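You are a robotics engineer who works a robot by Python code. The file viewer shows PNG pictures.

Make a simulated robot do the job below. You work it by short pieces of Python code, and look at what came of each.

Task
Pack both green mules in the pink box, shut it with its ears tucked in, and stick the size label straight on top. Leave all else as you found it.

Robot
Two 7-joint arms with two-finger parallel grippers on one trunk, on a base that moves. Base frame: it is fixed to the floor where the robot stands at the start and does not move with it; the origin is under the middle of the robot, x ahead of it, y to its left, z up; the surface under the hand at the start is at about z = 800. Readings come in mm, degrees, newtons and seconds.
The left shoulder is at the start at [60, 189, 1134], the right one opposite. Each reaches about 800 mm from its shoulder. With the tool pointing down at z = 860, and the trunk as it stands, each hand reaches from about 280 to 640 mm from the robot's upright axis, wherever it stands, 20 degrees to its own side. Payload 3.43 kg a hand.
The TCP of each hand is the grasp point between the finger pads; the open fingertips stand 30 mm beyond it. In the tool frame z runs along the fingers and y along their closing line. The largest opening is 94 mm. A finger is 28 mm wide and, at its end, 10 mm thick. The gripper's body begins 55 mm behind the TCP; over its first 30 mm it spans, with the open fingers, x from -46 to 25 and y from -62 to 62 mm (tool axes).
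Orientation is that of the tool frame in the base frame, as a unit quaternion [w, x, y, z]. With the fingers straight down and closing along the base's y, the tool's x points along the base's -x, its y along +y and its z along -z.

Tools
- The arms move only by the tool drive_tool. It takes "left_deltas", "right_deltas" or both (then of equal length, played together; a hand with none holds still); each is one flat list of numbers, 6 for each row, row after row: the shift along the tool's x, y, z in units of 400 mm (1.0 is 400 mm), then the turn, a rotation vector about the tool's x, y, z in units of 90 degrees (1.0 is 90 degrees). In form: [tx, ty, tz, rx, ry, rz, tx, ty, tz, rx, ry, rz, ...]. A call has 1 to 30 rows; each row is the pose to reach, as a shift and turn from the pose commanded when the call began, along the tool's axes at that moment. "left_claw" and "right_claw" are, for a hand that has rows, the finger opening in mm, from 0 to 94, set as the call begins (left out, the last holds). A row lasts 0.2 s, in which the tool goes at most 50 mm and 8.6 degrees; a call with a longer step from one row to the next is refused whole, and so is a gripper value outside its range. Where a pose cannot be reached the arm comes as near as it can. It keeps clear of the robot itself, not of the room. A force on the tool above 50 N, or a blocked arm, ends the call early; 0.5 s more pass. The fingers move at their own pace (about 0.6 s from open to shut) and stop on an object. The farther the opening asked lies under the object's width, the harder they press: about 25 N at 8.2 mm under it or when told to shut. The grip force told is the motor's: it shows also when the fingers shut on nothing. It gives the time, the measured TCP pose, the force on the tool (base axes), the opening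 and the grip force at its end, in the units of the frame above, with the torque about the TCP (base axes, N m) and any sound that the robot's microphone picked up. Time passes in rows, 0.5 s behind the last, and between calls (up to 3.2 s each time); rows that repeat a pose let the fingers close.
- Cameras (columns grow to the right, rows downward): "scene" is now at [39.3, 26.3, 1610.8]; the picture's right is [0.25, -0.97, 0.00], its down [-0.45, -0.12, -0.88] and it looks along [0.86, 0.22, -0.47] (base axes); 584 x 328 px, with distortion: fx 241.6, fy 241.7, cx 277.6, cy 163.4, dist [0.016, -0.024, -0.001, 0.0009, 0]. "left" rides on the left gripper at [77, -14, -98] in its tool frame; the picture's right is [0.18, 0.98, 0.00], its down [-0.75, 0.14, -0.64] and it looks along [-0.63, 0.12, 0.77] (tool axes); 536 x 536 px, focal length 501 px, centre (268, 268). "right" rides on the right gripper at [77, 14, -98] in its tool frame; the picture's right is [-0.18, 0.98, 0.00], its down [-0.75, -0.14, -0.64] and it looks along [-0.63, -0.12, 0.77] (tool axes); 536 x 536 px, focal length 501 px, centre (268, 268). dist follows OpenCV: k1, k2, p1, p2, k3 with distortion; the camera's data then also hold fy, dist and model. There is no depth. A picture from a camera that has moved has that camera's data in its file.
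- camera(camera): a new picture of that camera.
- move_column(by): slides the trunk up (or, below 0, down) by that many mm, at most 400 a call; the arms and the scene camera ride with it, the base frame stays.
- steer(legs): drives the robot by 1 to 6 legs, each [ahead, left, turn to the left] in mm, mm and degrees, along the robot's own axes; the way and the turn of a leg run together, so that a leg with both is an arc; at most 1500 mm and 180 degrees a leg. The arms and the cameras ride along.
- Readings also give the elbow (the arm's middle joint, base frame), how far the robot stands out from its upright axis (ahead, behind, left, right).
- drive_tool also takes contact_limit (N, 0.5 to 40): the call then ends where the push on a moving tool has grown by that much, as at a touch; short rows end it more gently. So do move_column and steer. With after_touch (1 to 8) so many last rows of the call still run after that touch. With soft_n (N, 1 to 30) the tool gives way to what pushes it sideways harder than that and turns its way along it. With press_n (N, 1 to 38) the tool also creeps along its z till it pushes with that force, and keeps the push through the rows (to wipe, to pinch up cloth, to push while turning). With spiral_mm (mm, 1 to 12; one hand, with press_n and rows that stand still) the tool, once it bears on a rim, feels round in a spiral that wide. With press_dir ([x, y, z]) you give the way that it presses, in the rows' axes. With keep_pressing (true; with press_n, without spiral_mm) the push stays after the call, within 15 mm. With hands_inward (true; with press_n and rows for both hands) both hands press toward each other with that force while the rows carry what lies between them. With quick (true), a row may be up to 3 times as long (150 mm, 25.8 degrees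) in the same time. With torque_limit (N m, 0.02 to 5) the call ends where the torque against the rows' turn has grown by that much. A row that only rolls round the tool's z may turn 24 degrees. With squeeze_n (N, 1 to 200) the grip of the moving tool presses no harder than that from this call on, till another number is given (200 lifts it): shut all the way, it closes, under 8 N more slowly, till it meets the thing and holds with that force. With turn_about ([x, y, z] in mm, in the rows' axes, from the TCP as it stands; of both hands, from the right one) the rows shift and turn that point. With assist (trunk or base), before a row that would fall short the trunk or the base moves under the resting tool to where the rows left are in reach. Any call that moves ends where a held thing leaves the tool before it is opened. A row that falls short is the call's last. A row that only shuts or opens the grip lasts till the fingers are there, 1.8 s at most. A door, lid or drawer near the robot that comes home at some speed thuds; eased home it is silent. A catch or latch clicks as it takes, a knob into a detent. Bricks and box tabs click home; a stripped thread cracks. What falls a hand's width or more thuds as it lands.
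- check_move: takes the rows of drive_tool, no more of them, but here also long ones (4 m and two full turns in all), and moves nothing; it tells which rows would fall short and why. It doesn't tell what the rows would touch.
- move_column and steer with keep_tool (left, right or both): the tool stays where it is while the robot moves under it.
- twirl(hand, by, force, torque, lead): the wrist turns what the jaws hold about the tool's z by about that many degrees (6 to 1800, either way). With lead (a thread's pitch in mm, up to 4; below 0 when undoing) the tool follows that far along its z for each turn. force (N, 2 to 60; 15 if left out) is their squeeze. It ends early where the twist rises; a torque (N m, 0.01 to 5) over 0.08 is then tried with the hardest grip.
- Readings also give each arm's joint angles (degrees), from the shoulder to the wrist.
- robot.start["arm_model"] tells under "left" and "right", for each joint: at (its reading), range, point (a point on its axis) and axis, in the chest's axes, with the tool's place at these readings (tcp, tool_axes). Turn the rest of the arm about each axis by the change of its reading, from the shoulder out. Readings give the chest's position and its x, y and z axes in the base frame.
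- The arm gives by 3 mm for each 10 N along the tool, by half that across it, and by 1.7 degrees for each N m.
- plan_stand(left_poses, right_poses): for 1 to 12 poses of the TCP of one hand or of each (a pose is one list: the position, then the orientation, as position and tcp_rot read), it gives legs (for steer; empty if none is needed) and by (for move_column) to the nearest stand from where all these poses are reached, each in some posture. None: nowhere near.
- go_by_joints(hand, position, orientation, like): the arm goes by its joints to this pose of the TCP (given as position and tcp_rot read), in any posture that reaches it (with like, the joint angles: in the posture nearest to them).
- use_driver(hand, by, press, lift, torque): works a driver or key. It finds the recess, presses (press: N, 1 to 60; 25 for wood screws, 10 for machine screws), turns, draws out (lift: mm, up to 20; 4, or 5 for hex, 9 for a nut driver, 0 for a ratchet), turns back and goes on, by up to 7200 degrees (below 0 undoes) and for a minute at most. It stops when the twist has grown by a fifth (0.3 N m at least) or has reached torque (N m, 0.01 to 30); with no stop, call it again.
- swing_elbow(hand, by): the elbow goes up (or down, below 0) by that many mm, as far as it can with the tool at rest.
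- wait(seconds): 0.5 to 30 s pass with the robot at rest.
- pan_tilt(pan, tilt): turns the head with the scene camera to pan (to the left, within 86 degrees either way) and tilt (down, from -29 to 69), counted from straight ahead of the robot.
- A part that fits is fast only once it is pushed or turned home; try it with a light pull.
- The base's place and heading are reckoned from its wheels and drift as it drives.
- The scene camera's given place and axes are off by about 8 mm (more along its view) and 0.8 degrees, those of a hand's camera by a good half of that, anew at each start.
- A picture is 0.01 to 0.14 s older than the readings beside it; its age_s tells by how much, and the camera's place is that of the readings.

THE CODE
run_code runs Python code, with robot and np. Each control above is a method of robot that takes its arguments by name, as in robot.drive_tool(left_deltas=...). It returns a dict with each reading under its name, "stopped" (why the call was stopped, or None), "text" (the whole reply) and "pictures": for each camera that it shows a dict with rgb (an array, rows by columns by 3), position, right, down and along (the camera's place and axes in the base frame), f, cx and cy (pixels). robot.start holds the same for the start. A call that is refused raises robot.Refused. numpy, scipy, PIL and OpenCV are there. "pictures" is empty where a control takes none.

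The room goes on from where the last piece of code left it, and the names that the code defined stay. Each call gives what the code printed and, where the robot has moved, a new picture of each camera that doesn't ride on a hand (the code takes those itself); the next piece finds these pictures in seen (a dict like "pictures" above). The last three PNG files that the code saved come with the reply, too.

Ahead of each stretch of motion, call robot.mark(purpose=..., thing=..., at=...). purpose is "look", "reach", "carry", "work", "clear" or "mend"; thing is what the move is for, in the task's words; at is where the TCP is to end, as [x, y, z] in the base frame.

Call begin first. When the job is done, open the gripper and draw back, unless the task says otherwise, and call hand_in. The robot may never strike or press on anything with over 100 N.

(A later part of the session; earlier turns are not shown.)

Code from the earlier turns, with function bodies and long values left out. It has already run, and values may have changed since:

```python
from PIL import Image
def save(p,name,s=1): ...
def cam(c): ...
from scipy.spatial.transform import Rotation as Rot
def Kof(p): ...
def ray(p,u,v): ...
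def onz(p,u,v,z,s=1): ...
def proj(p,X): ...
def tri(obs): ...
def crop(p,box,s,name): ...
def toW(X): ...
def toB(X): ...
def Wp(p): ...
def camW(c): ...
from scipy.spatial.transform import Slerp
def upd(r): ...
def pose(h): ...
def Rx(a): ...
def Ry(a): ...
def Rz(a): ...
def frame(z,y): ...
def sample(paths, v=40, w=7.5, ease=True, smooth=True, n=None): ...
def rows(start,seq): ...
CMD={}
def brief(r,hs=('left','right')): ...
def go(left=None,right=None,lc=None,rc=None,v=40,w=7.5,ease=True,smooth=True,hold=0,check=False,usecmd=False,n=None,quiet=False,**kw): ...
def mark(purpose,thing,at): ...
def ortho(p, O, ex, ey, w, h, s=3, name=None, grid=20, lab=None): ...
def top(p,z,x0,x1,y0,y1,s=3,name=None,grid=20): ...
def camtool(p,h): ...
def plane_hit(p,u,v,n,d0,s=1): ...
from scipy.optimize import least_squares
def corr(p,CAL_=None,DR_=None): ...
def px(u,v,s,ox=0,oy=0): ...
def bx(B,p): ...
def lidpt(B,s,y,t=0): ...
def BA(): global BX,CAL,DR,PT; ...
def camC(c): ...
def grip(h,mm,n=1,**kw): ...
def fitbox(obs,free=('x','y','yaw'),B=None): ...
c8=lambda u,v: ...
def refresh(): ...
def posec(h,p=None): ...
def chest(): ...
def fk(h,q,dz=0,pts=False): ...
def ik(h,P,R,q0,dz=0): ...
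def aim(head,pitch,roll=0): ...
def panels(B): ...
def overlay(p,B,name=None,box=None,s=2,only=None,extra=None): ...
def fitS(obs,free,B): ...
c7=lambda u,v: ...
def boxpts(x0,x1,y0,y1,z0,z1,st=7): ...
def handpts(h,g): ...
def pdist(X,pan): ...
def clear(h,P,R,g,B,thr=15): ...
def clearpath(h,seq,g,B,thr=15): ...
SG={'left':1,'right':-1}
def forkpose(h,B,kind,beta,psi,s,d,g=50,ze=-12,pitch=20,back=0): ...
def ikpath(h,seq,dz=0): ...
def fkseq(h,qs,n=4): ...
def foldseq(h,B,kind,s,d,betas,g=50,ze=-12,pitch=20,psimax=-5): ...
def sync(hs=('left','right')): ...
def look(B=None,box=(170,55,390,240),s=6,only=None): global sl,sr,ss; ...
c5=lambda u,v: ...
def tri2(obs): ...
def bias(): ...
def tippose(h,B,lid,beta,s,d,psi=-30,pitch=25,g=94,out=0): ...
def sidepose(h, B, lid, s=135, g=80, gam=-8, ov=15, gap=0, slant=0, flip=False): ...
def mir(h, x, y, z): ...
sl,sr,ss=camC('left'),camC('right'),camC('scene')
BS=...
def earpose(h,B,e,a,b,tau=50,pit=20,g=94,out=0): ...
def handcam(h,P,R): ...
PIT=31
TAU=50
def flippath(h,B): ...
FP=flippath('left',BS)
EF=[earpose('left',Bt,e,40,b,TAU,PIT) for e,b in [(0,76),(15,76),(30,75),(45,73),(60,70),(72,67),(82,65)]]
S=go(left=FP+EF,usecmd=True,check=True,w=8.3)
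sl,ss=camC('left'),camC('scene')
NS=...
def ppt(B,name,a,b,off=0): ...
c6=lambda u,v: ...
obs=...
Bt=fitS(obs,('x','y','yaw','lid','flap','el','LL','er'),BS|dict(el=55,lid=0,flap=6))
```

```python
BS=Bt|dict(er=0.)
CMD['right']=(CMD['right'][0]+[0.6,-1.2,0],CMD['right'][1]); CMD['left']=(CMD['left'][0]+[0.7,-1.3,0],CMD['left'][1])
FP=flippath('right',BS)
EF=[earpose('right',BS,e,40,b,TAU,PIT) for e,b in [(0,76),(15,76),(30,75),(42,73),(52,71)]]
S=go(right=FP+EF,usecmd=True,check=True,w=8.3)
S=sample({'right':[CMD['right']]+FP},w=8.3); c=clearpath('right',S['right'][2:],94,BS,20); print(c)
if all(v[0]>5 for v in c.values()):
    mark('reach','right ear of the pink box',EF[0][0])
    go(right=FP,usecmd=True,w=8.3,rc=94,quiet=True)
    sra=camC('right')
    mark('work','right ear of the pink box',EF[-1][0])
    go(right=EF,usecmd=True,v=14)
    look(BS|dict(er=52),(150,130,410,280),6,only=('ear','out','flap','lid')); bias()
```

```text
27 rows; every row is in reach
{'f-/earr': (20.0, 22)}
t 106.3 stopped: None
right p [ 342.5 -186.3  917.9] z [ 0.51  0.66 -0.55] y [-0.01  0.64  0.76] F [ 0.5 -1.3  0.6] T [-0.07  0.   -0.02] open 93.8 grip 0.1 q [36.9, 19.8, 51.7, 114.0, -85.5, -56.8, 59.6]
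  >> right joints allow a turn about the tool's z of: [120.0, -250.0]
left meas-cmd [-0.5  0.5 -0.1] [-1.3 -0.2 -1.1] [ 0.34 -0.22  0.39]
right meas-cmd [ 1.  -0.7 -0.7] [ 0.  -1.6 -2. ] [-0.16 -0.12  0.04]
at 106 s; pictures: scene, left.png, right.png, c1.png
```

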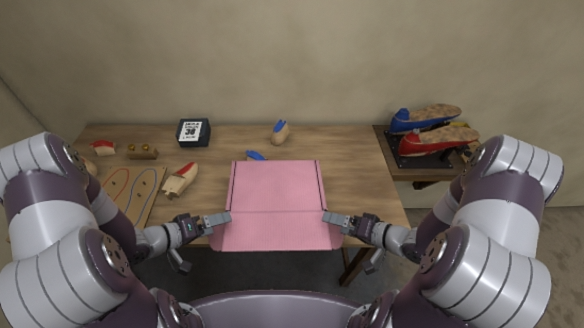

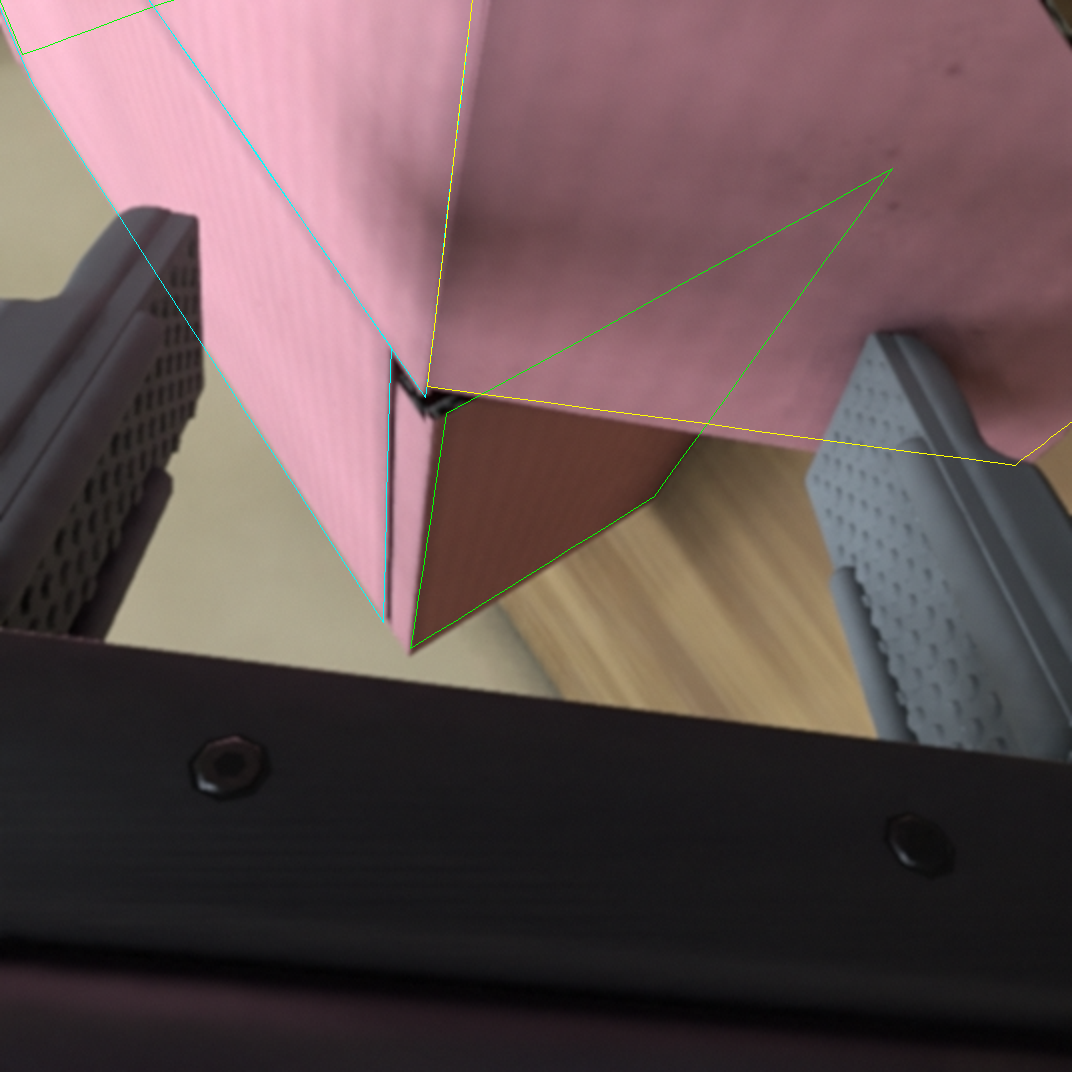

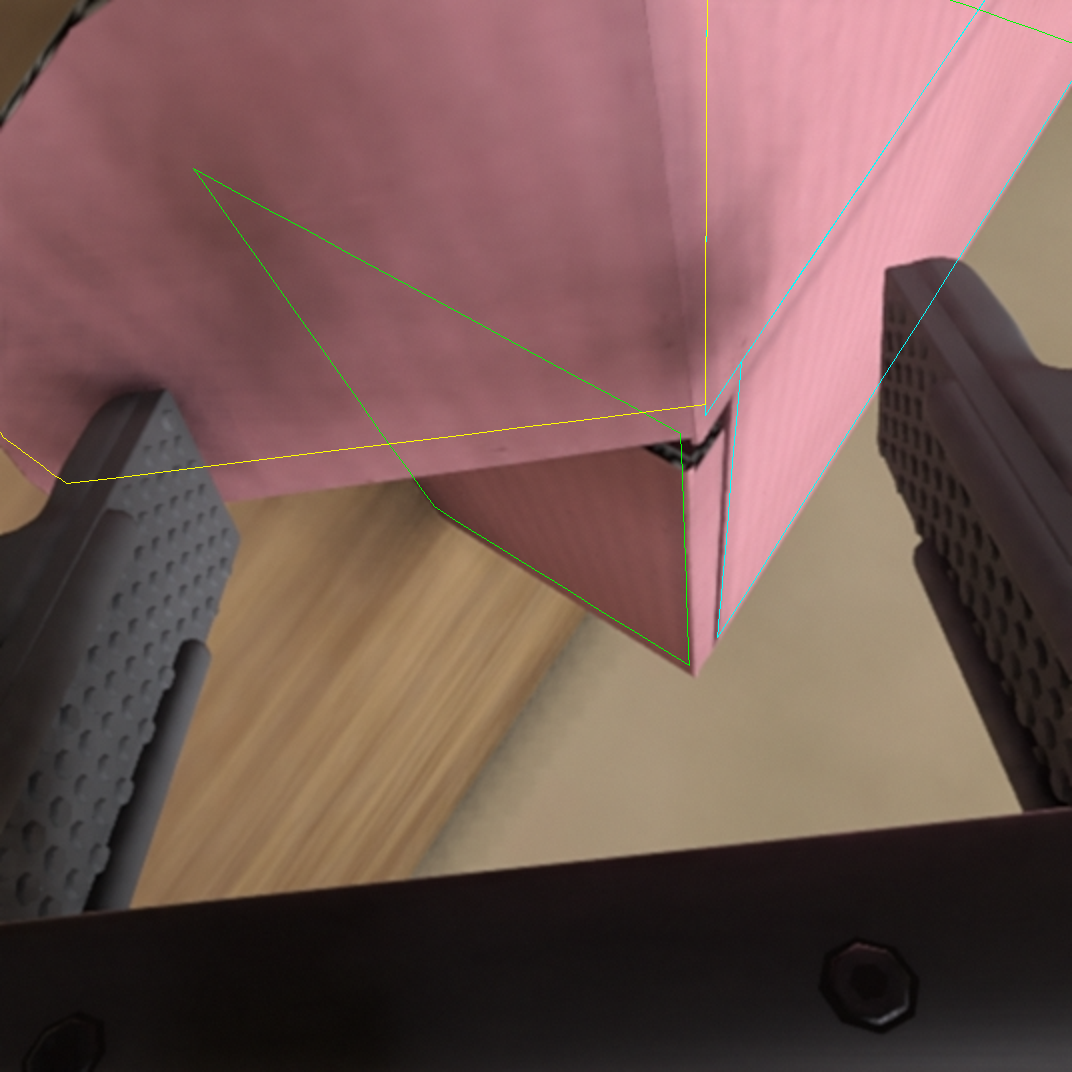

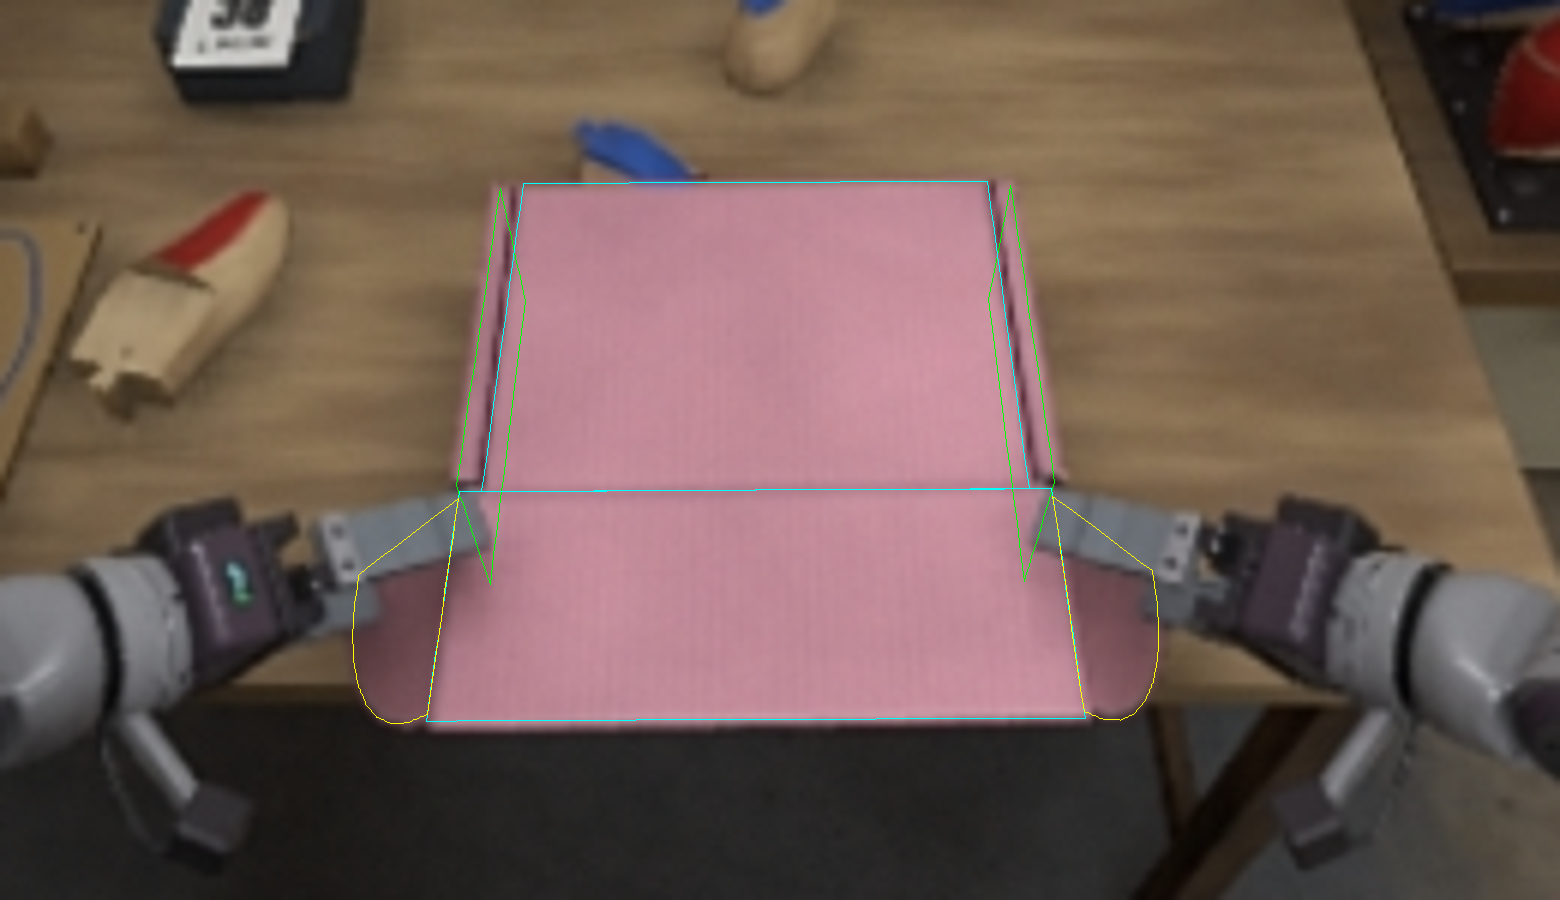

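```python
def locobs(h,p,pts):
    n=h[0]; sg=SG[h]
    keys={'bt':('out'+n,195,117,1.5),'bb':('out'+n,195,0,1.5),'ft':('out'+n,0,117,1.5),'fb':('out'+n,0,0,1.5),'lc':('lid',201,sg*137.5,1.5),'fc':('flap',0,sg*147.2,1.5),'tip':('ear'+n,7,108,1.5),'fe':('flap',114,sg*147.2,1.5)}
    return [(keys[k],p,px(u,v,2)) for k,(u,v) in pts.items()]
BL=fitS(locobs('left',sl,dict(bt=(410,654),bb=(657,497),ft=(435,418),lc=(392,357),fc=(425,398),tip=(1033,466))),('x','y','tz','yaw','el','flap'),BS)
BR=fitS(locobs('right',sr,dict(bt=(696,677),bb=(432,508),ft=(690,468),lc=(731,405),fc=(696,443),tip=(62,508))),('x','y','tz','yaw','er','flap'),BS|dict(er=52))
for h,B in (('left',BL),('right',BR)):
    P,R=posec(h,(sl if h=='left' else sr)['raw']); o,e1,e2,_=panels(B)['ear'+h[0]]; n=NS['ear'+h[0]]*np.cross(e1,e2)
    for t in (0,9):
        c=P+R.apply([14,SG[h]*(47+t),30])-o; print(h,'contact a,b,n',np.array([c@e1,c@e2,c@n]))
    print(' corner',ppt(B,'out'+h[0],0,117,1.5),'TCP',P,'cmd',CMD[h][0])
Image.fromarray(np.hstack([np.array(overlay(sl,BL,s=1.5,only=('earl','outl','flap','lid'))),np.array(overlay(sr,BR,s=1.5,only=('earr','outr','flap','lid')))])).save('c3.png')
```

```text
{'x': 401.3, 'y': -0.3, 'tz': 796.3, 'yaw': 1.2, 'el': 47.5, 'flap': -9.4} res [ 0.1 -0.5 -0.7  1.   0.6  2.2  1.  -0.9 -1.3 -1.5  0.   0. ]
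{'x': 394.3, 'y': 2.5, 'tz': 799.4, 'yaw': 1.2, 'er': 51.6, 'flap': -1.3} res [-0.5 -1.2  1.7  2.3 -2.8  2.5 -0.  -3.2  2.2  0.4  0.   0. ]
left contact a,b,n [42.05 68.96 -0.85]
left contact a,b,n [40.8  77.87 -1.11]
 corner [398.26 151.01 913.33] TCP [338.6  186.4  925.81] cmd [339.09 185.95 925.86]
right contact a,b,n [44.9  70.6   1.14]
right contact a,b,n [44.8  79.6   1.41]
 corner [ 397.58 -148.78  916.39] TCP [ 343.45 -185.43  919.18] cmd [ 342.44 -184.72  919.87]
at 106 s; pictures: c3.png
```

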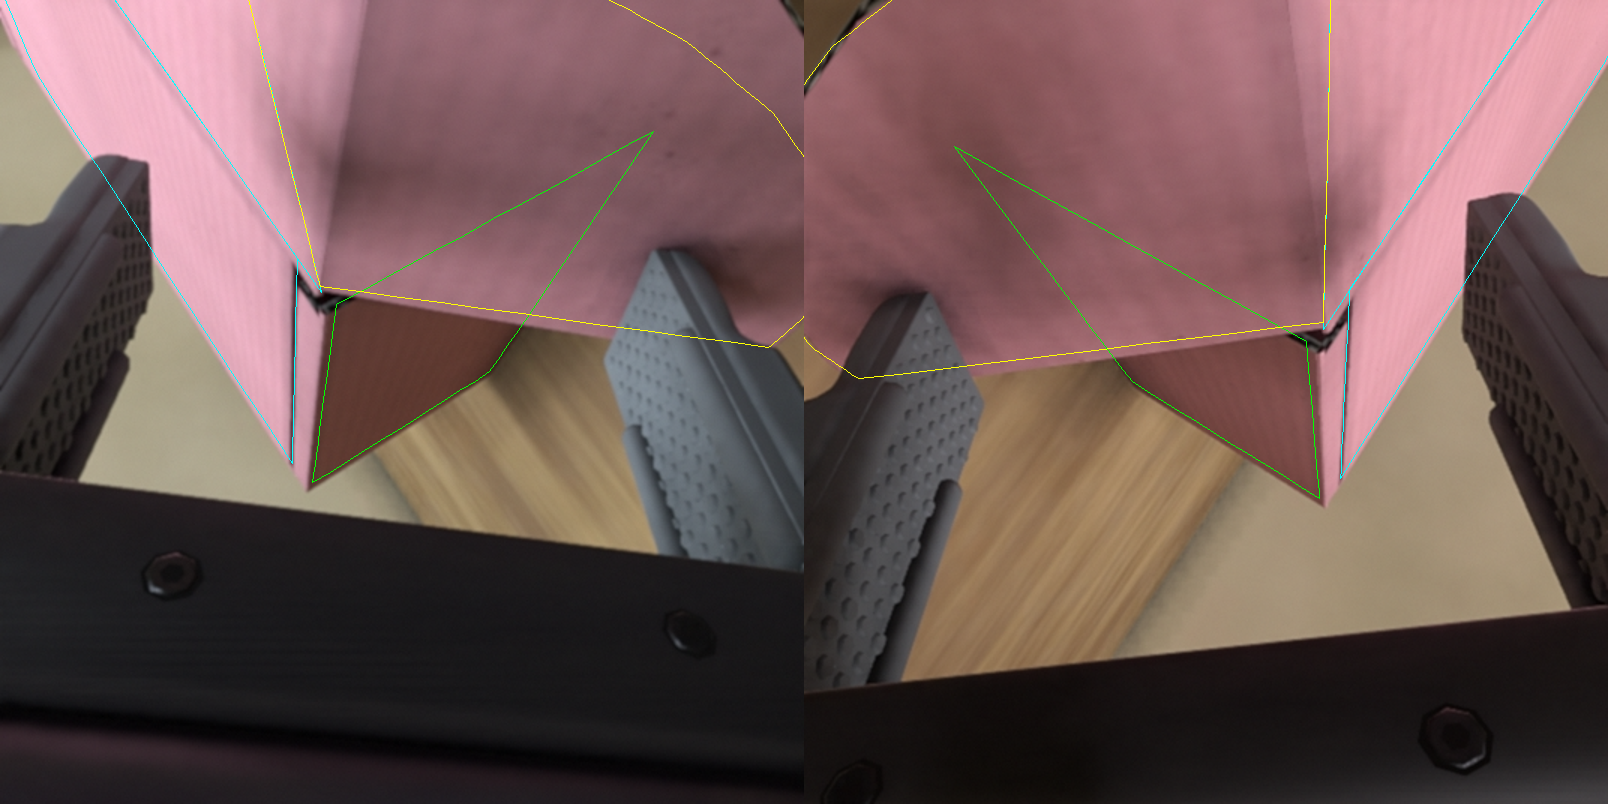

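```python
def shiftcam(p,x):
    M=np.stack([p['right'],p['down'],p['along']],1); M2=M@Rot.from_rotvec(np.radians(x[3:])).as_matrix()
    return dict(p,position=p['position']+x[:3],right=M2[:,0],down=M2[:,1],along=M2[:,2])
def fitJ(obs,free,B,st=1.5,sr_=0.25,verbose=True):
    # free: {name: prior sigma}; obs: (pt or (ptA,ptB), pic, uv)
    B=dict(B); keys=list(free); pics=[]
    for _,p,_ in obs:
        if not any(p is q for q in pics): pics.append(p)
    n=len(keys)
    def res(x):
        b=B|dict(zip(keys,x[:n])); pn=panels(b); cs={id(p):shiftcam(p,x[n+6*i:n+6*i+6]) for i,p in enumerate(pics)}; o=[]
        def P(t):
            o_,e1,e2,_=pn[t[0]]; return o_+t[1]*e1+t[2]*e2+(t[3] if len(t)>3 else 0)*NS[t[0]]*np.cross(e1,e2)
        for pt,p,uv in obs:
            sg=.6 if p['cam']=='scene' else 1.
            if isinstance(pt[0],str): o+=list((proj(cs[id(p)],P(pt))[0]-uv)/sg)
            else:
                a,c=proj(cs[id(p)],[P(pt[0]),P(pt[1])]); t=(c-a)/np.linalg.norm(c-a); o.append((uv-a)@[t[1],-t[0]]/sg)
        m=len(o); res.m=m
        o+=[(x[i]-B[k])/free[k] for i,k in enumerate(keys)]
        for i in range(len(pics)): o+=list(x[n+6*i:n+6*i+3]/st)+list(x[n+6*i+3:n+6*i+6]/sr_)
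        return np.array(o)
    s=least_squares(res,np.r_[[B[k] for k in keys],np.zeros(6*len(pics))],loss='soft_l1',f_scale=2)
    B|=dict(zip(keys,map(float,s.x[:n])))
    cams={p['cam']:shiftcam(p,s.x[n+6*i:n+6*i+6]) for i,p in enumerate(pics)}
    offs={p['cam']:s.x[n+6*i:n+6*i+6] for i,p in enumerate(pics)}
    if verbose: print({k:round(B[k],1) for k in keys}); print('res',s.fun[:res.m].round(1)); print({k:v.round(1) for k,v in offs.items()})
    return B,cams,offs
def ecrease(h,p,*uvs): return [((('flap',0,SG[h]*148,1),('flap',60,SG[h]*148,1)),p,px(u,v,2)) for u,v in uvs]
def eedge(h,p,*uvs): return [((('ear'+h[0],4,0,1.5),('ear'+h[0],7,108,1.5)),p,px(u,v,2)) for u,v in uvs]
obs=locobs('left',sl,dict(bt=(410,654),bb=(657,497),ft=(435,418),lc=(392,357),fc=(425,398)))+ecrease('left',sl,(488,0))+eedge('left',sl,(470,398),(815,451))
obs+=locobs('right',sr,dict(bt=(696,677),bb=(432,508),ft=(690,468),lc=(731,405),fc=(696,443)))+ecrease('right',sr,(645,0))+eedge('right',sr,(640,446),(222,501))
obs+=[(('flap',114,147.2,1.5),ss,c6(428,731)),(('flap',114,-147.2,1.5),ss,c6(1089,725)),(('outl',195,117,1.5),ss,c6(492,182)),(('outr',195,117,1.5),ss,c6(1013,180)),(('outr',0,117,1.5),ss,c6(1065,476)),(('outl',0,117,1.5),ss,c6(452,482))]
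BS,cams,offs=fitJ(obs,dict(x=20,y=20,yaw=5,lid=1,flap=10,el=20,er=20,LL=2,hx=2,W=1.5,tz=1),BS|dict(er=52))
Image.fromarray(np.hstack([np.array(overlay(cams['left'],BS,s=1.5,only=('earl','outl','flap','lid'))),np.array(overlay(cams['right'],BS,s=1.5,only=('earr','outr','flap','lid')))])).save('c3.png')
def contacts(B,offs=None):
    for h in SG:
        P,R=posec(h,(sl if h=='left' else sr)['raw'])
        if offs: P=P+offs[h][:3]
        o,e1,e2,_=panels(B)['ear'+h[0]]; n=NS['ear'+h[0]]*np.cross(e1,e2); out=[]
        for t in (0,9):
            c=P+R.apply([14,SG[h]*(47+t),30])-o; out.append(np.array([c@e1,c@e2,c@n]).round(1))
        o,e1,e2,_=panels(B)['flap']; c=P+R.apply([14,-SG[h]*47,30])-o
        print(h,'ear contact a,b,n',out,'inner tip a,y,n',np.array([c@e1,c@e2,-c@np.cross(e1,e2)]).round(1),'P-cmd',(P-CMD[h][0]).round(1))
contacts(BS,offs)
```

```text
{'x': 390.8, 'y': 1.8, 'yaw': 0.9, 'lid': -0.0, 'flap': 2.3, 'el': 49.1, 'er': 51.2, 'LL': 202.5, 'hx': 197.5, 'W': 149.8, 'tz': 800.7}
res [-0.6  0.6  1.4 -0.1 -1.3  0.6  0.5  0.7 -1.1 -0.8  0.6 -1.3  0.1 -0.3 -0.6  0.5  1.6 -1.3  0.  -0.6 -1.4  1.2  1.1  0.3  0.2 -0.   0.5 -1.1 -0.1
 -1.8  1.4  1.2 -0.8  0.3 -2.   0.5  1.   0.8]
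{'left': array([-1.5, -1.3,  1. , -0.1, -0.2,  0.1]), 'right': array([-0.2,  1.6,  0.3, -0.1, -0.1, -0.1]), 'scene': array([ 1.8, -0.2, -1.5,  0.1,  0.1, -0.1])}
left ear contact a,b,n [array([43.9, 61.9,  2.3]), array([44. , 70.9,  2.2])] inner tip a,y,n [ 42.1 128.6  26.3] P-cmd [-2.  -0.8  0.9]
right ear contact a,b,n [array([44.3, 67.8,  0.4]), array([44.6, 76.8,  0.6])] inner tip a,y,n [  41.  -129.4   19.2] P-cmd [ 0.8  0.9 -0.3]
at 106 s; pictures: c3.png
```

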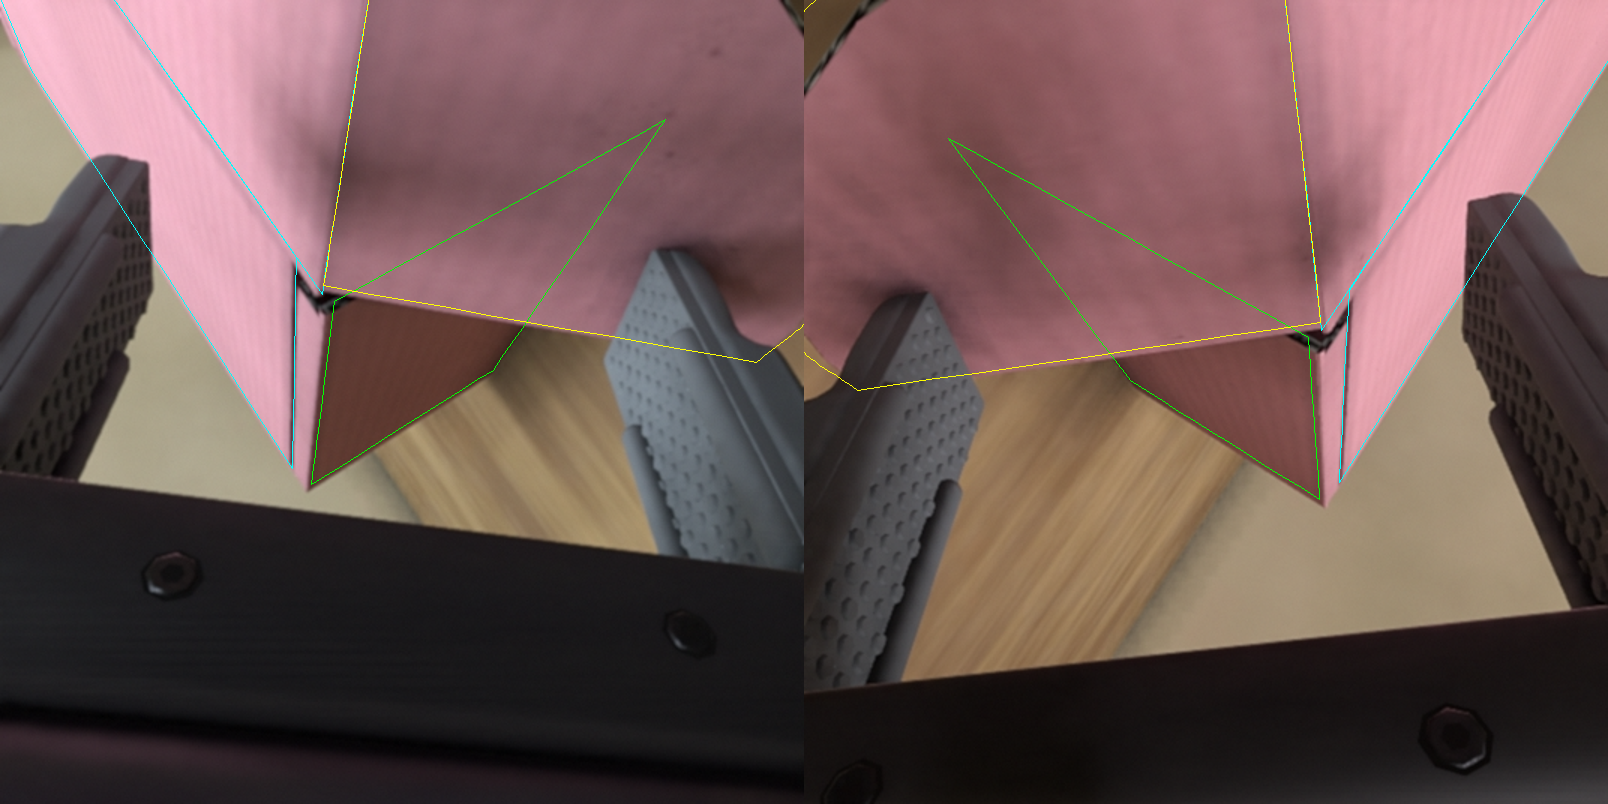

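```python
CMD['left']=(CMD['left'][0]+[-1.5,-0.8,0.6],CMD['left'][1]); CMD['right']=(CMD['right'][0]+[0.8,0.6,-0.3],CMD['right'][1])
def eseq(h,L): return [earpose(h,BS|dict(lid=l,flap=f),e,44,b,TAU,PIT,out=-1.8) for e,b,l,f in L]
EL=eseq('left',[(60,62,.2,2),(72,62.5,.5,1.7),(84,63,.8,1.5)]); ER_=eseq('right',[(61,66.5,.2,2),(72,65,.5,1.7),(84,63,.8,1.5)])
for P,R in EL+ER_: print(P.round(1))
print(clear('left',*EL[-1],94,BS|dict(lid=.8,flap=1.5,el=84),20))
mark('work','ears of the pink box',EL[-1][0])
go(left=EL,right=ER_,usecmd=True,v=8)
look(None,(190,170,370,270),8); bias()
```

```text
[337.2 175.7 920.4]
[337.  164.1 915.9]
[336.7 151.4 913.7]
[ 343.1 -174.9  915.9]
[ 342.4 -162.9  913.5]
[ 341.7 -149.5  913.7]
{'f+/earl': 0.2, 'f-/flap': 8.0}
t 108.0 stopped: None
left p [337.1 153.1 913.1] z [ 0.53 -0.64 -0.56] y [-0.01  0.65 -0.76] F [-0.4  0.6  0.6] T [ 0.03 -0.04  0.01] open 94.2 grip 0.1 q [28.8, 16.5, 57.6, 116.4, -72.8, -58.8, 53.9]
right p [ 341.2 -151.1  913.2] z [ 0.51  0.66 -0.55] y [-0.02  0.65  0.76] F [ 0.3 -0.3 -0.4] T [-0.08  0.01 -0.01] open 93.8 grip 0.1 q [29.3, 18.5, 55.6, 115.2, -76.0, -58.4, 55.0]
  >> left joints allow a turn about the tool's z of: [250.0, -130.0]
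  >> right joints allow a turn about the tool's z of: [130.0, -250.0]
left meas-cmd [ 2.6  1.8 -0.4] [ 0.3  1.6 -0.6] [0.56 0.   0.07]
right meas-cmd [ 0.   0.  -0.2] [-0.4 -1.6 -0.5] [-0.29 -0.52 -0.03]
at 108 s; pictures: scene, left.png, right.png, c1.png
```

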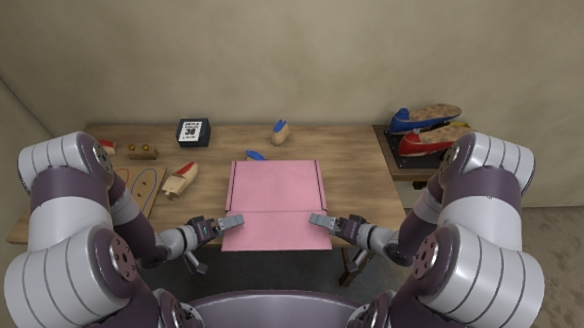

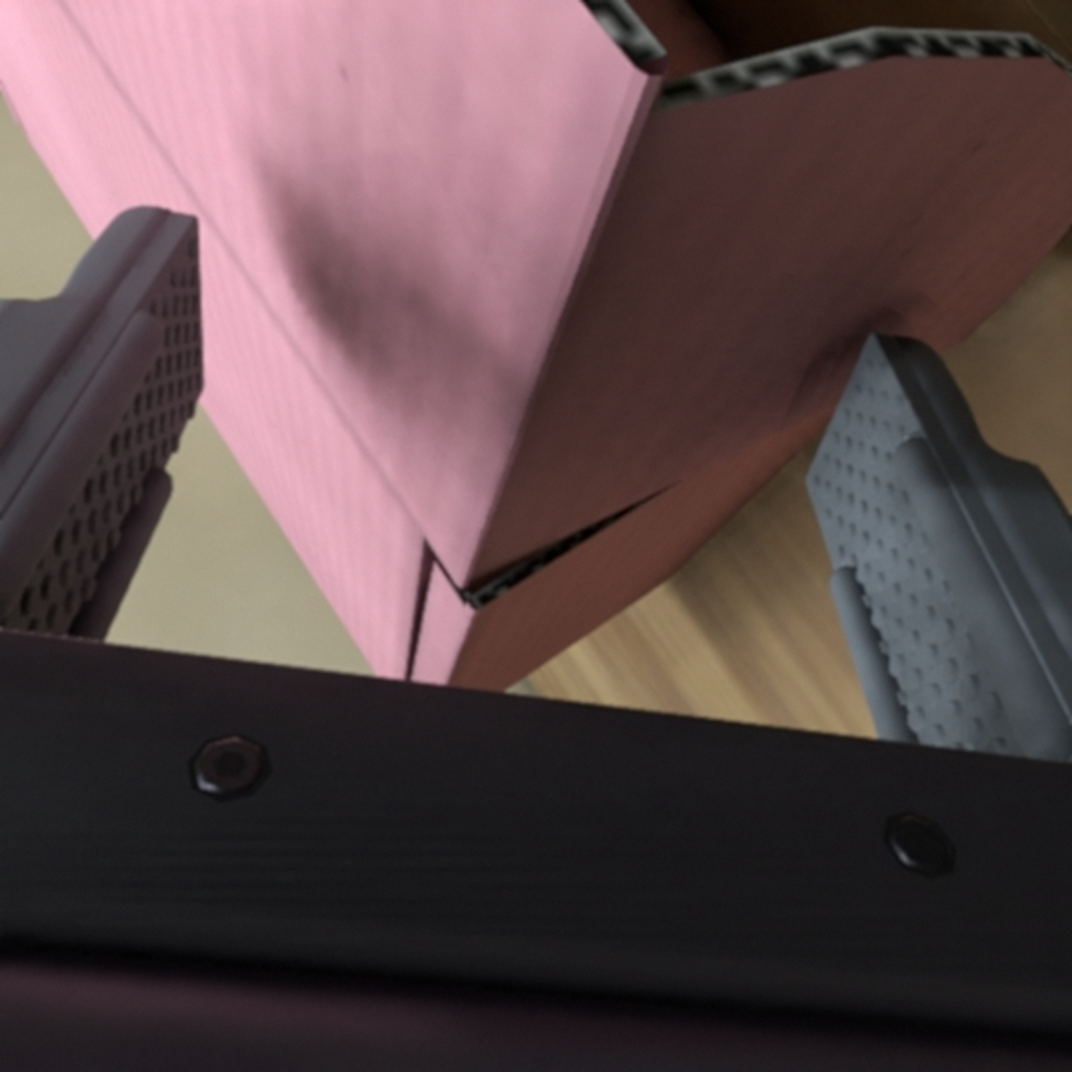

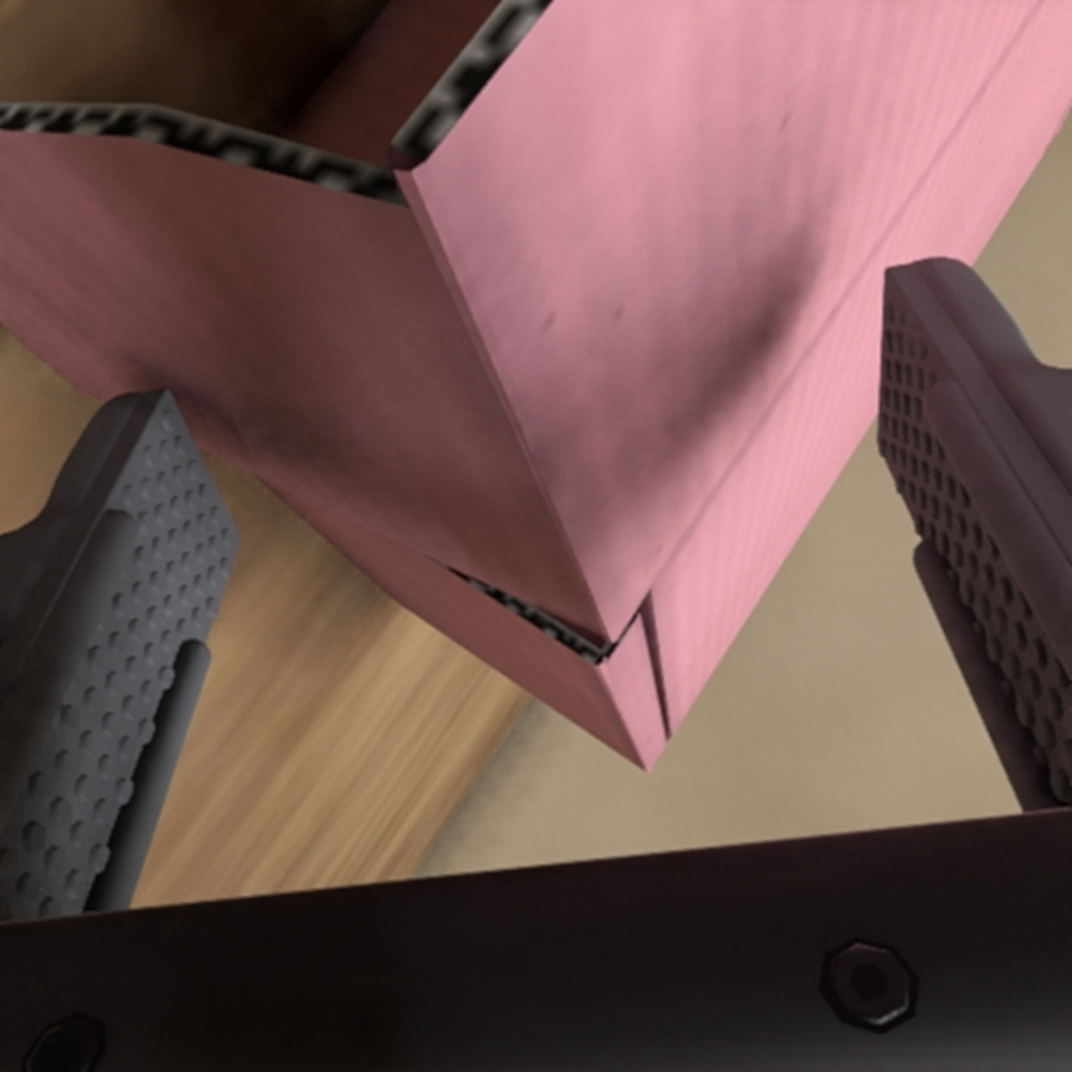

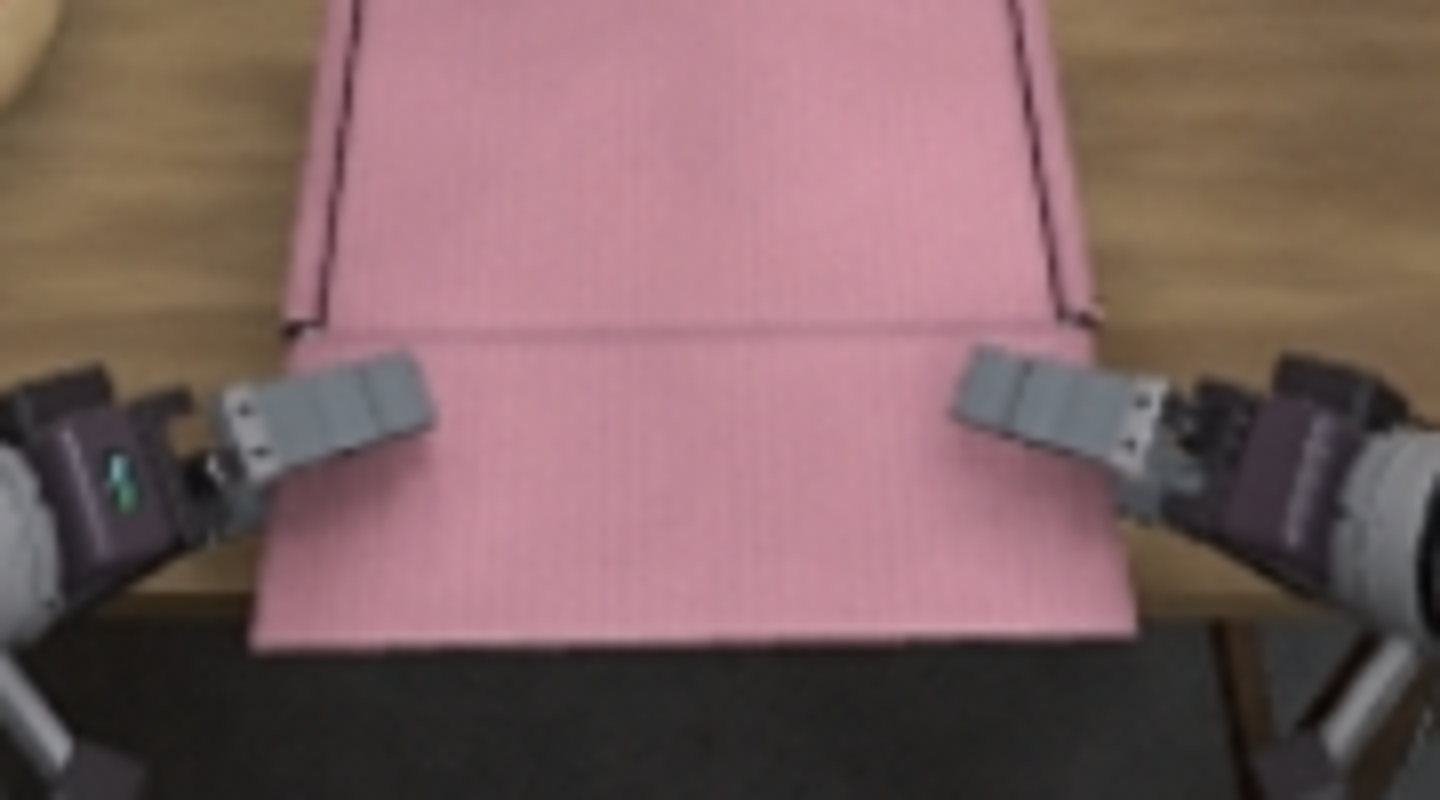

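```python
def rect(p,O,ex,ey,w,h,s): return np.array(ortho(p,O,ex,ey,w,h,s,None,0))
def enh(a,lo=0,hi=170): return (np.clip((a.astype(float)-lo)/(hi-lo),0,1)**0.8*255).astype(np.uint8)
def zoom(p,box,s):
    im=Image.fromarray(enh(p['rgb'])).crop(box); return np.array(im.resize((im.width*s,im.height*s),Image.BICUBIC))
Image.fromarray(zoom(sl,(210,150,480,350),6)).save('c2.png'); Image.fromarray(zoom(sr,(50,180,340,390),6)).save('c3.png')
c8=lambda u,v:px(u,v,8,190,170)
def wedge(h,p,*uvs): return [((('out'+h[0],0,0,1.5),('out'+h[0],0,117,1.5)),p,px(u,v,2)) for u,v in uvs]
def wtop(h,p,*uvs): return [((('out'+h[0],0,117,1.5),('out'+h[0],195,117,1.5)),p,px(u,v,2)) for u,v in uvs]
def wbot(h,p,*uvs): return [((('out'+h[0],0,0,1.5),('out'+h[0],195,0,1.5)),p,px(u,v,2)) for u,v in uvs]
obs=locobs('left',sl,dict(bb=(672,575),ft=(476,610),lc=(425,537),fe=(640,68)))+eedge('left',sl,(478,584),(675,487),(790,427))+wedge('left',sl,(640,506))+wtop('left',sl,(449,684))
obs+=locobs('right',sr,dict(bt=(647,772),bb=(390,597),ft=(597,665),lc=(650,588),fe=(420,166)))+eedge('right',sr,(600,646),(430,555))+wedge('right',sr,(460,577))
obs+=[(('flap',114,147.2,1.5),ss,c8(250,652)),(('flap',114,-147.2,1.5),ss,c8(1138,637)),(('outr',0,117,1.5),ss,c8(1103,316)),(('outl',0,117,1.5),ss,c8(283,323))]
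BS,cams,offs=fitJ(obs,dict(x=20,y=20,yaw=5,lid=2,flap=10,el=20,er=20,LL=2,FH=2,W=1,tz=1),BS|dict(er=84,el=84))
contacts(BS,offs)
```

```text
{'x': 391.3, 'y': 2.9, 'yaw': 1.0, 'lid': 0.1, 'flap': 1.2, 'el': 84.1, 'er': 84.1, 'LL': 200.3, 'FH': 114.0, 'W': 151.5, 'tz': 800.5}
res [ 1.8  0.7 -0.2  0.   0.5  1.6  0.1 -0.  -1.  -1.   0.6  0.2  1.4  1.1  0.5 -1.5 -0.3 -0.2  0.1 -0.9  2.   0.1 -0.1  2.4  0.  -0.1  1.2 -1.6 -0.7
 -1.1 -1.3  0.9  0.6  1.7]
{'left': array([-0.9, -0.6,  0.7, -0.2,  0.1,  0.1]), 'right': array([-0.5,  0.6,  0.7, -0.1, -0.2,  0. ]), 'scene': array([ 1.4,  0. , -1. ,  0.2, -0. , -0. ])}
left ear contact a,b,n [array([45.2, 59.8,  2.8]), array([45.3, 67.2,  7.9])] inner tip a,y,n [43.9 95.1 12.2] P-cmd [1.7 1.2 0.4]
right ear contact a,b,n [array([47.1, 59.7,  2.9]), array([47.2, 67.1,  8. ])] inner tip a,y,n [ 46.4 -95.4  12.6] P-cmd [-0.5  0.6  0.5]
at 108 s; pictures: c2.png, c3.png
```

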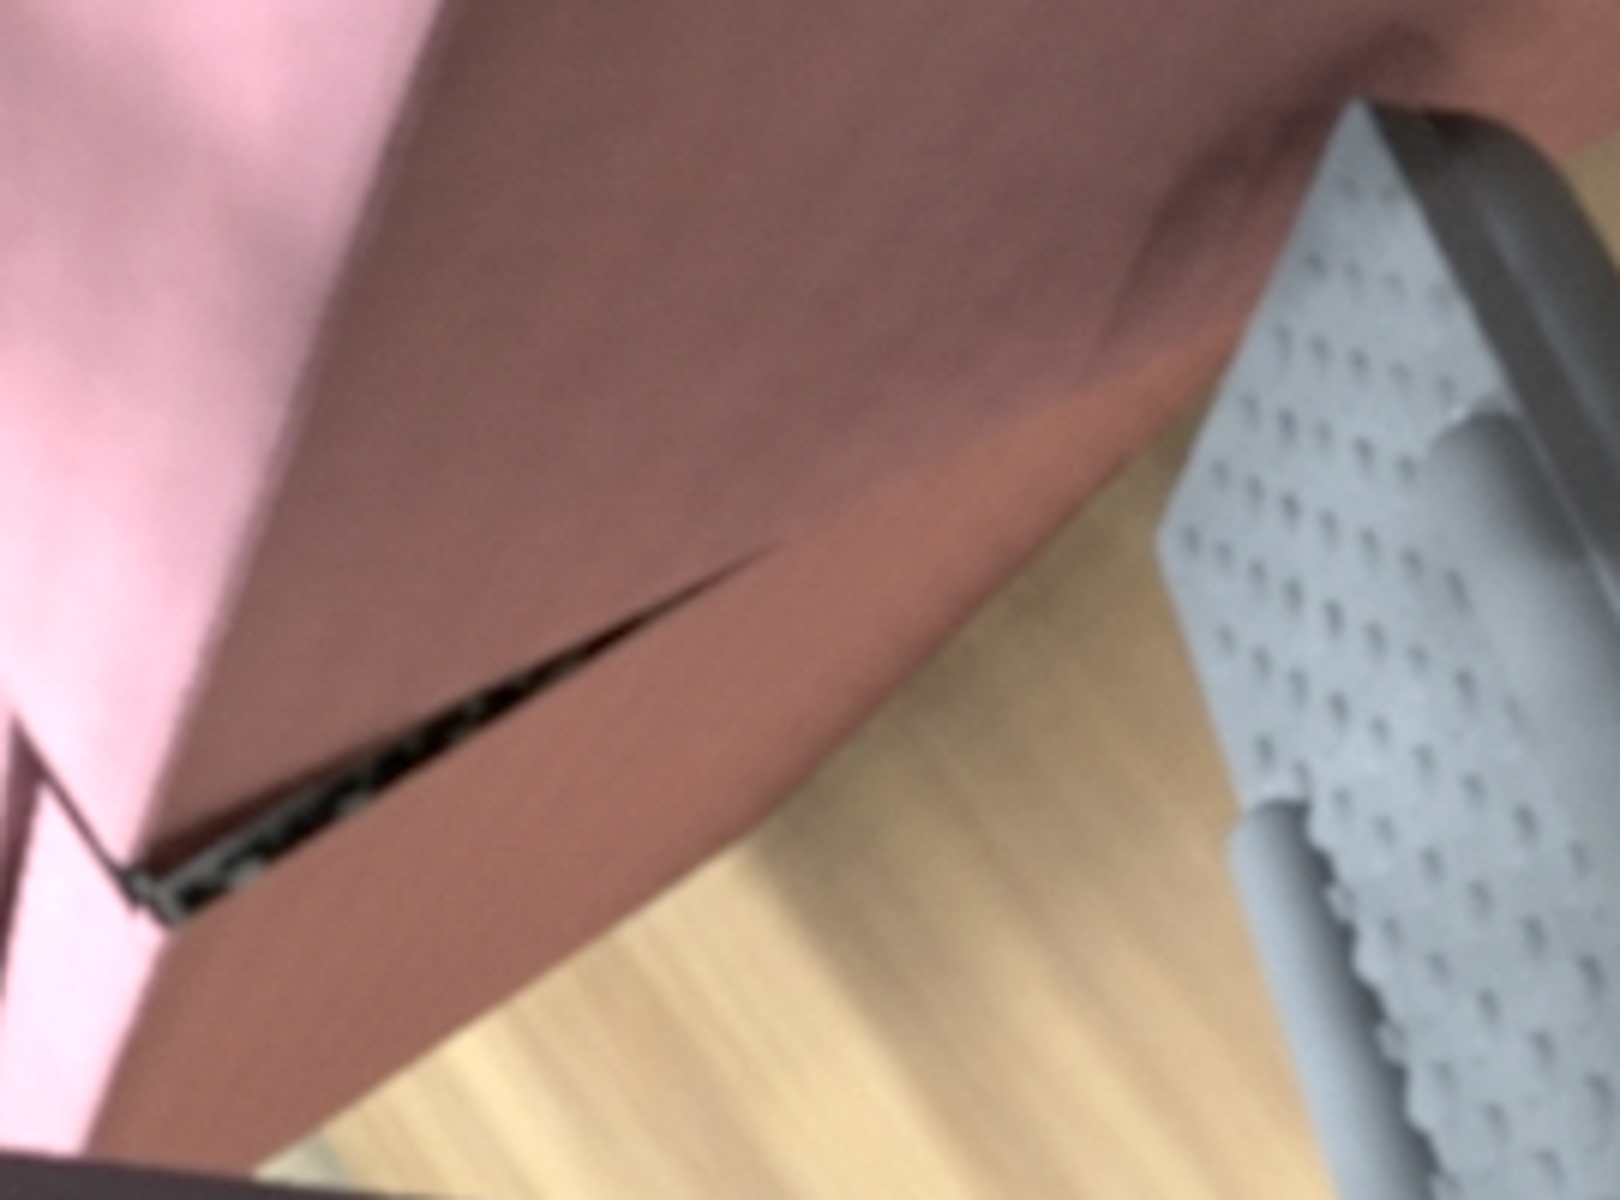

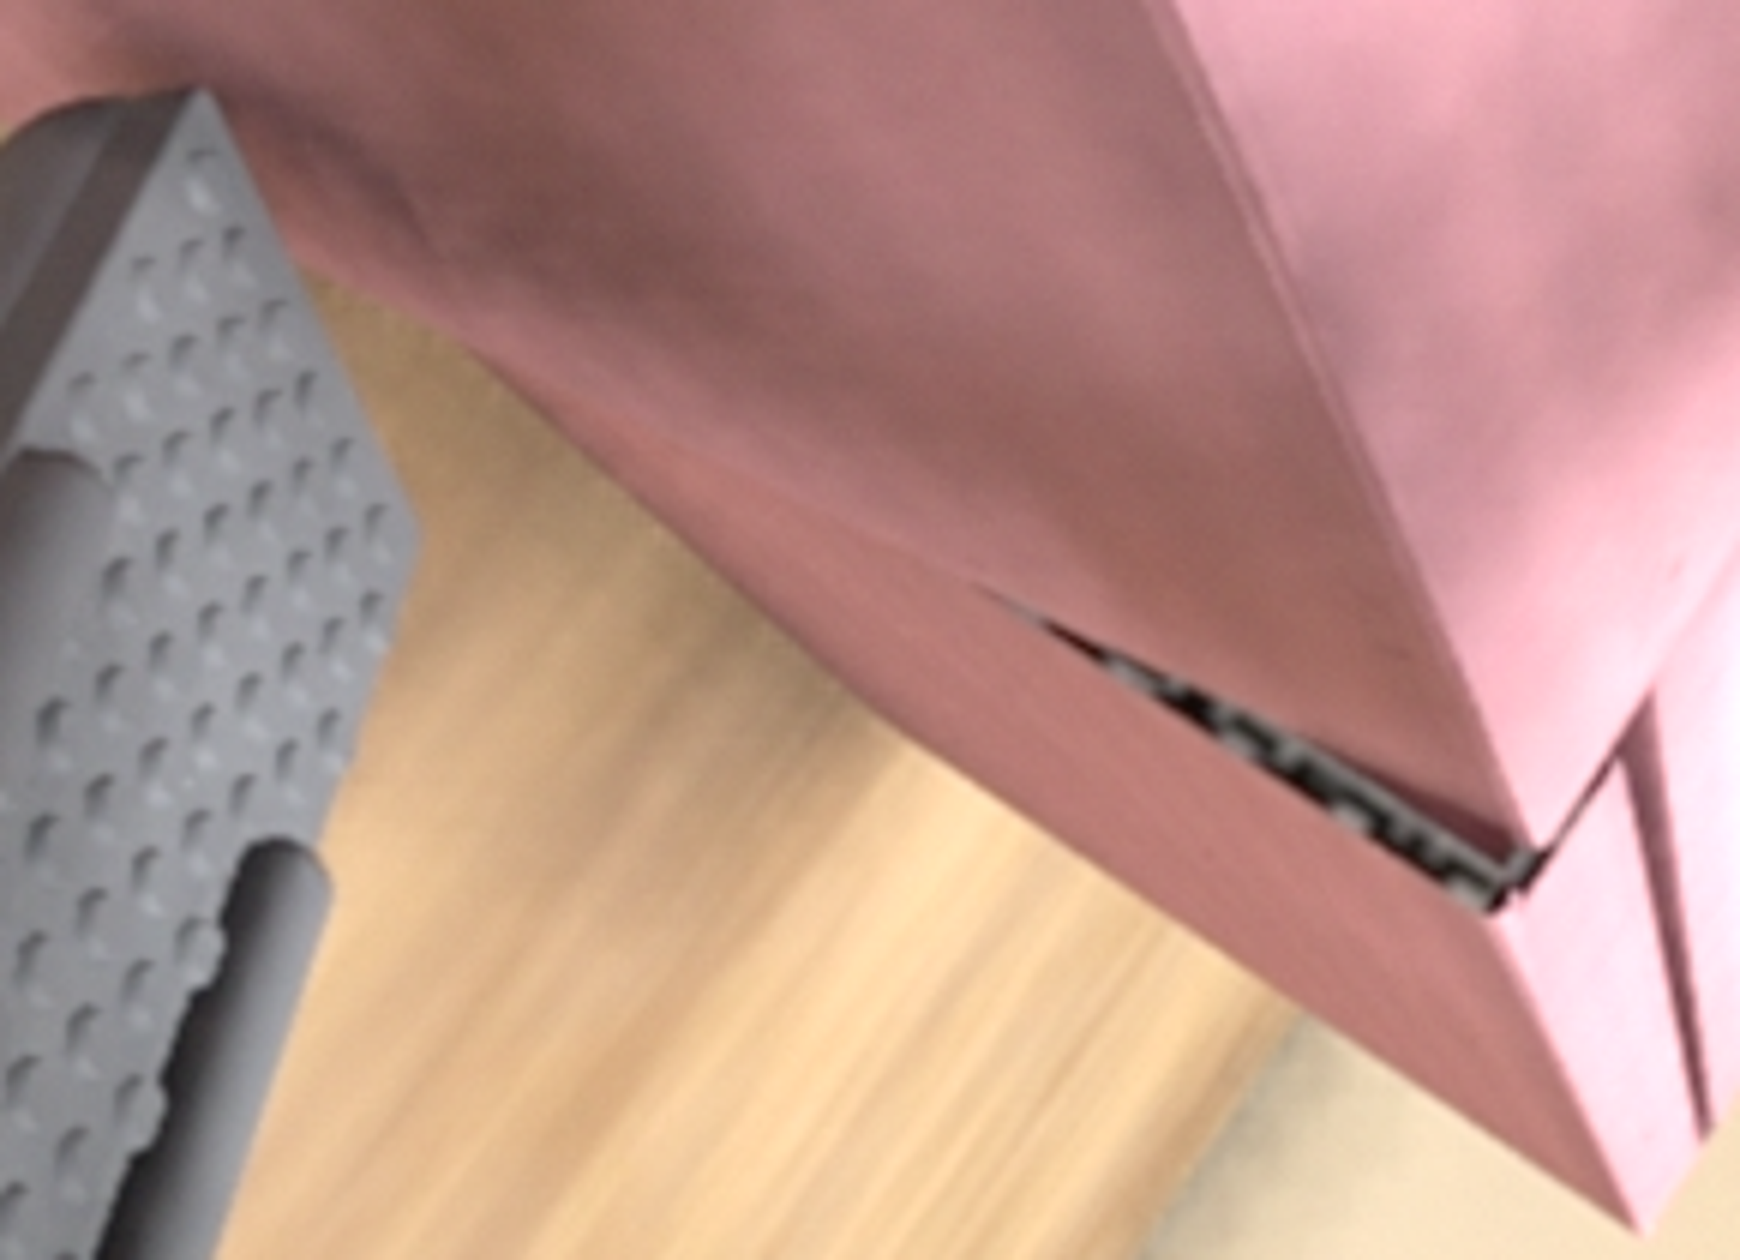

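```python
def step(dl=None,dr=None,**kw):
    # steps in box axes: (toward the box, inward, up)
    a={}
    for h,d in (('left',dl),('right',dr)):
        if d is not None: a[h]=[(CMD[h][0]+Rz(BS['yaw']).apply([d[0],-SG[h]*d[1],d[2]]),CMD[h][1])]
    kw.setdefault('v',4)
    return go(usecmd=True,**a,**kw)
def lookz():
    global sl,sr,ss
    sl,sr,ss=camC('left'),camC('right'),camC('scene')
    Image.fromarray(zoom(sl,(200,120,480,350),5)).save('c2.png'); Image.fromarray(zoom(sr,(50,150,340,390),5)).save('c3.png')
    Image.fromarray(np.hstack([sl['rgb'],sr['rgb']])).resize((1608,804),Image.BICUBIC).save('c1.png')
step((0,6.2,-3),(0,6.2,-3)); lookz()
```

```text
t 109.3 stopped: None
left p [338.4 146.5 909.7] z [ 0.53 -0.64 -0.56] y [-0.01  0.65 -0.76] F [-0.6  1.1  0.8] T [ 0.05  0.02 -0.02] open 94.2 grip 0.1 q [27.1, 16.9, 58.3, 115.9, -70.9, -59.3, 53.3]
right p [ 343.  -144.   910.3] z [ 0.51  0.66 -0.55] y [-0.02  0.65  0.76] F [ 0.9 -1.1 -0.3] T [-0.04 -0.03 -0.03] open 93.8 grip 0.0 q [27.6, 18.7, 56.3, 114.9, -74.0, -58.9, 54.4]
  >> left joints allow a turn about the tool's z of: [250.0, -130.0]
  >> right joints allow a turn about the tool's z of: [130.0, -250.0]
at 109 s; pictures: scene, c2.png, c3.png, c1.png
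```

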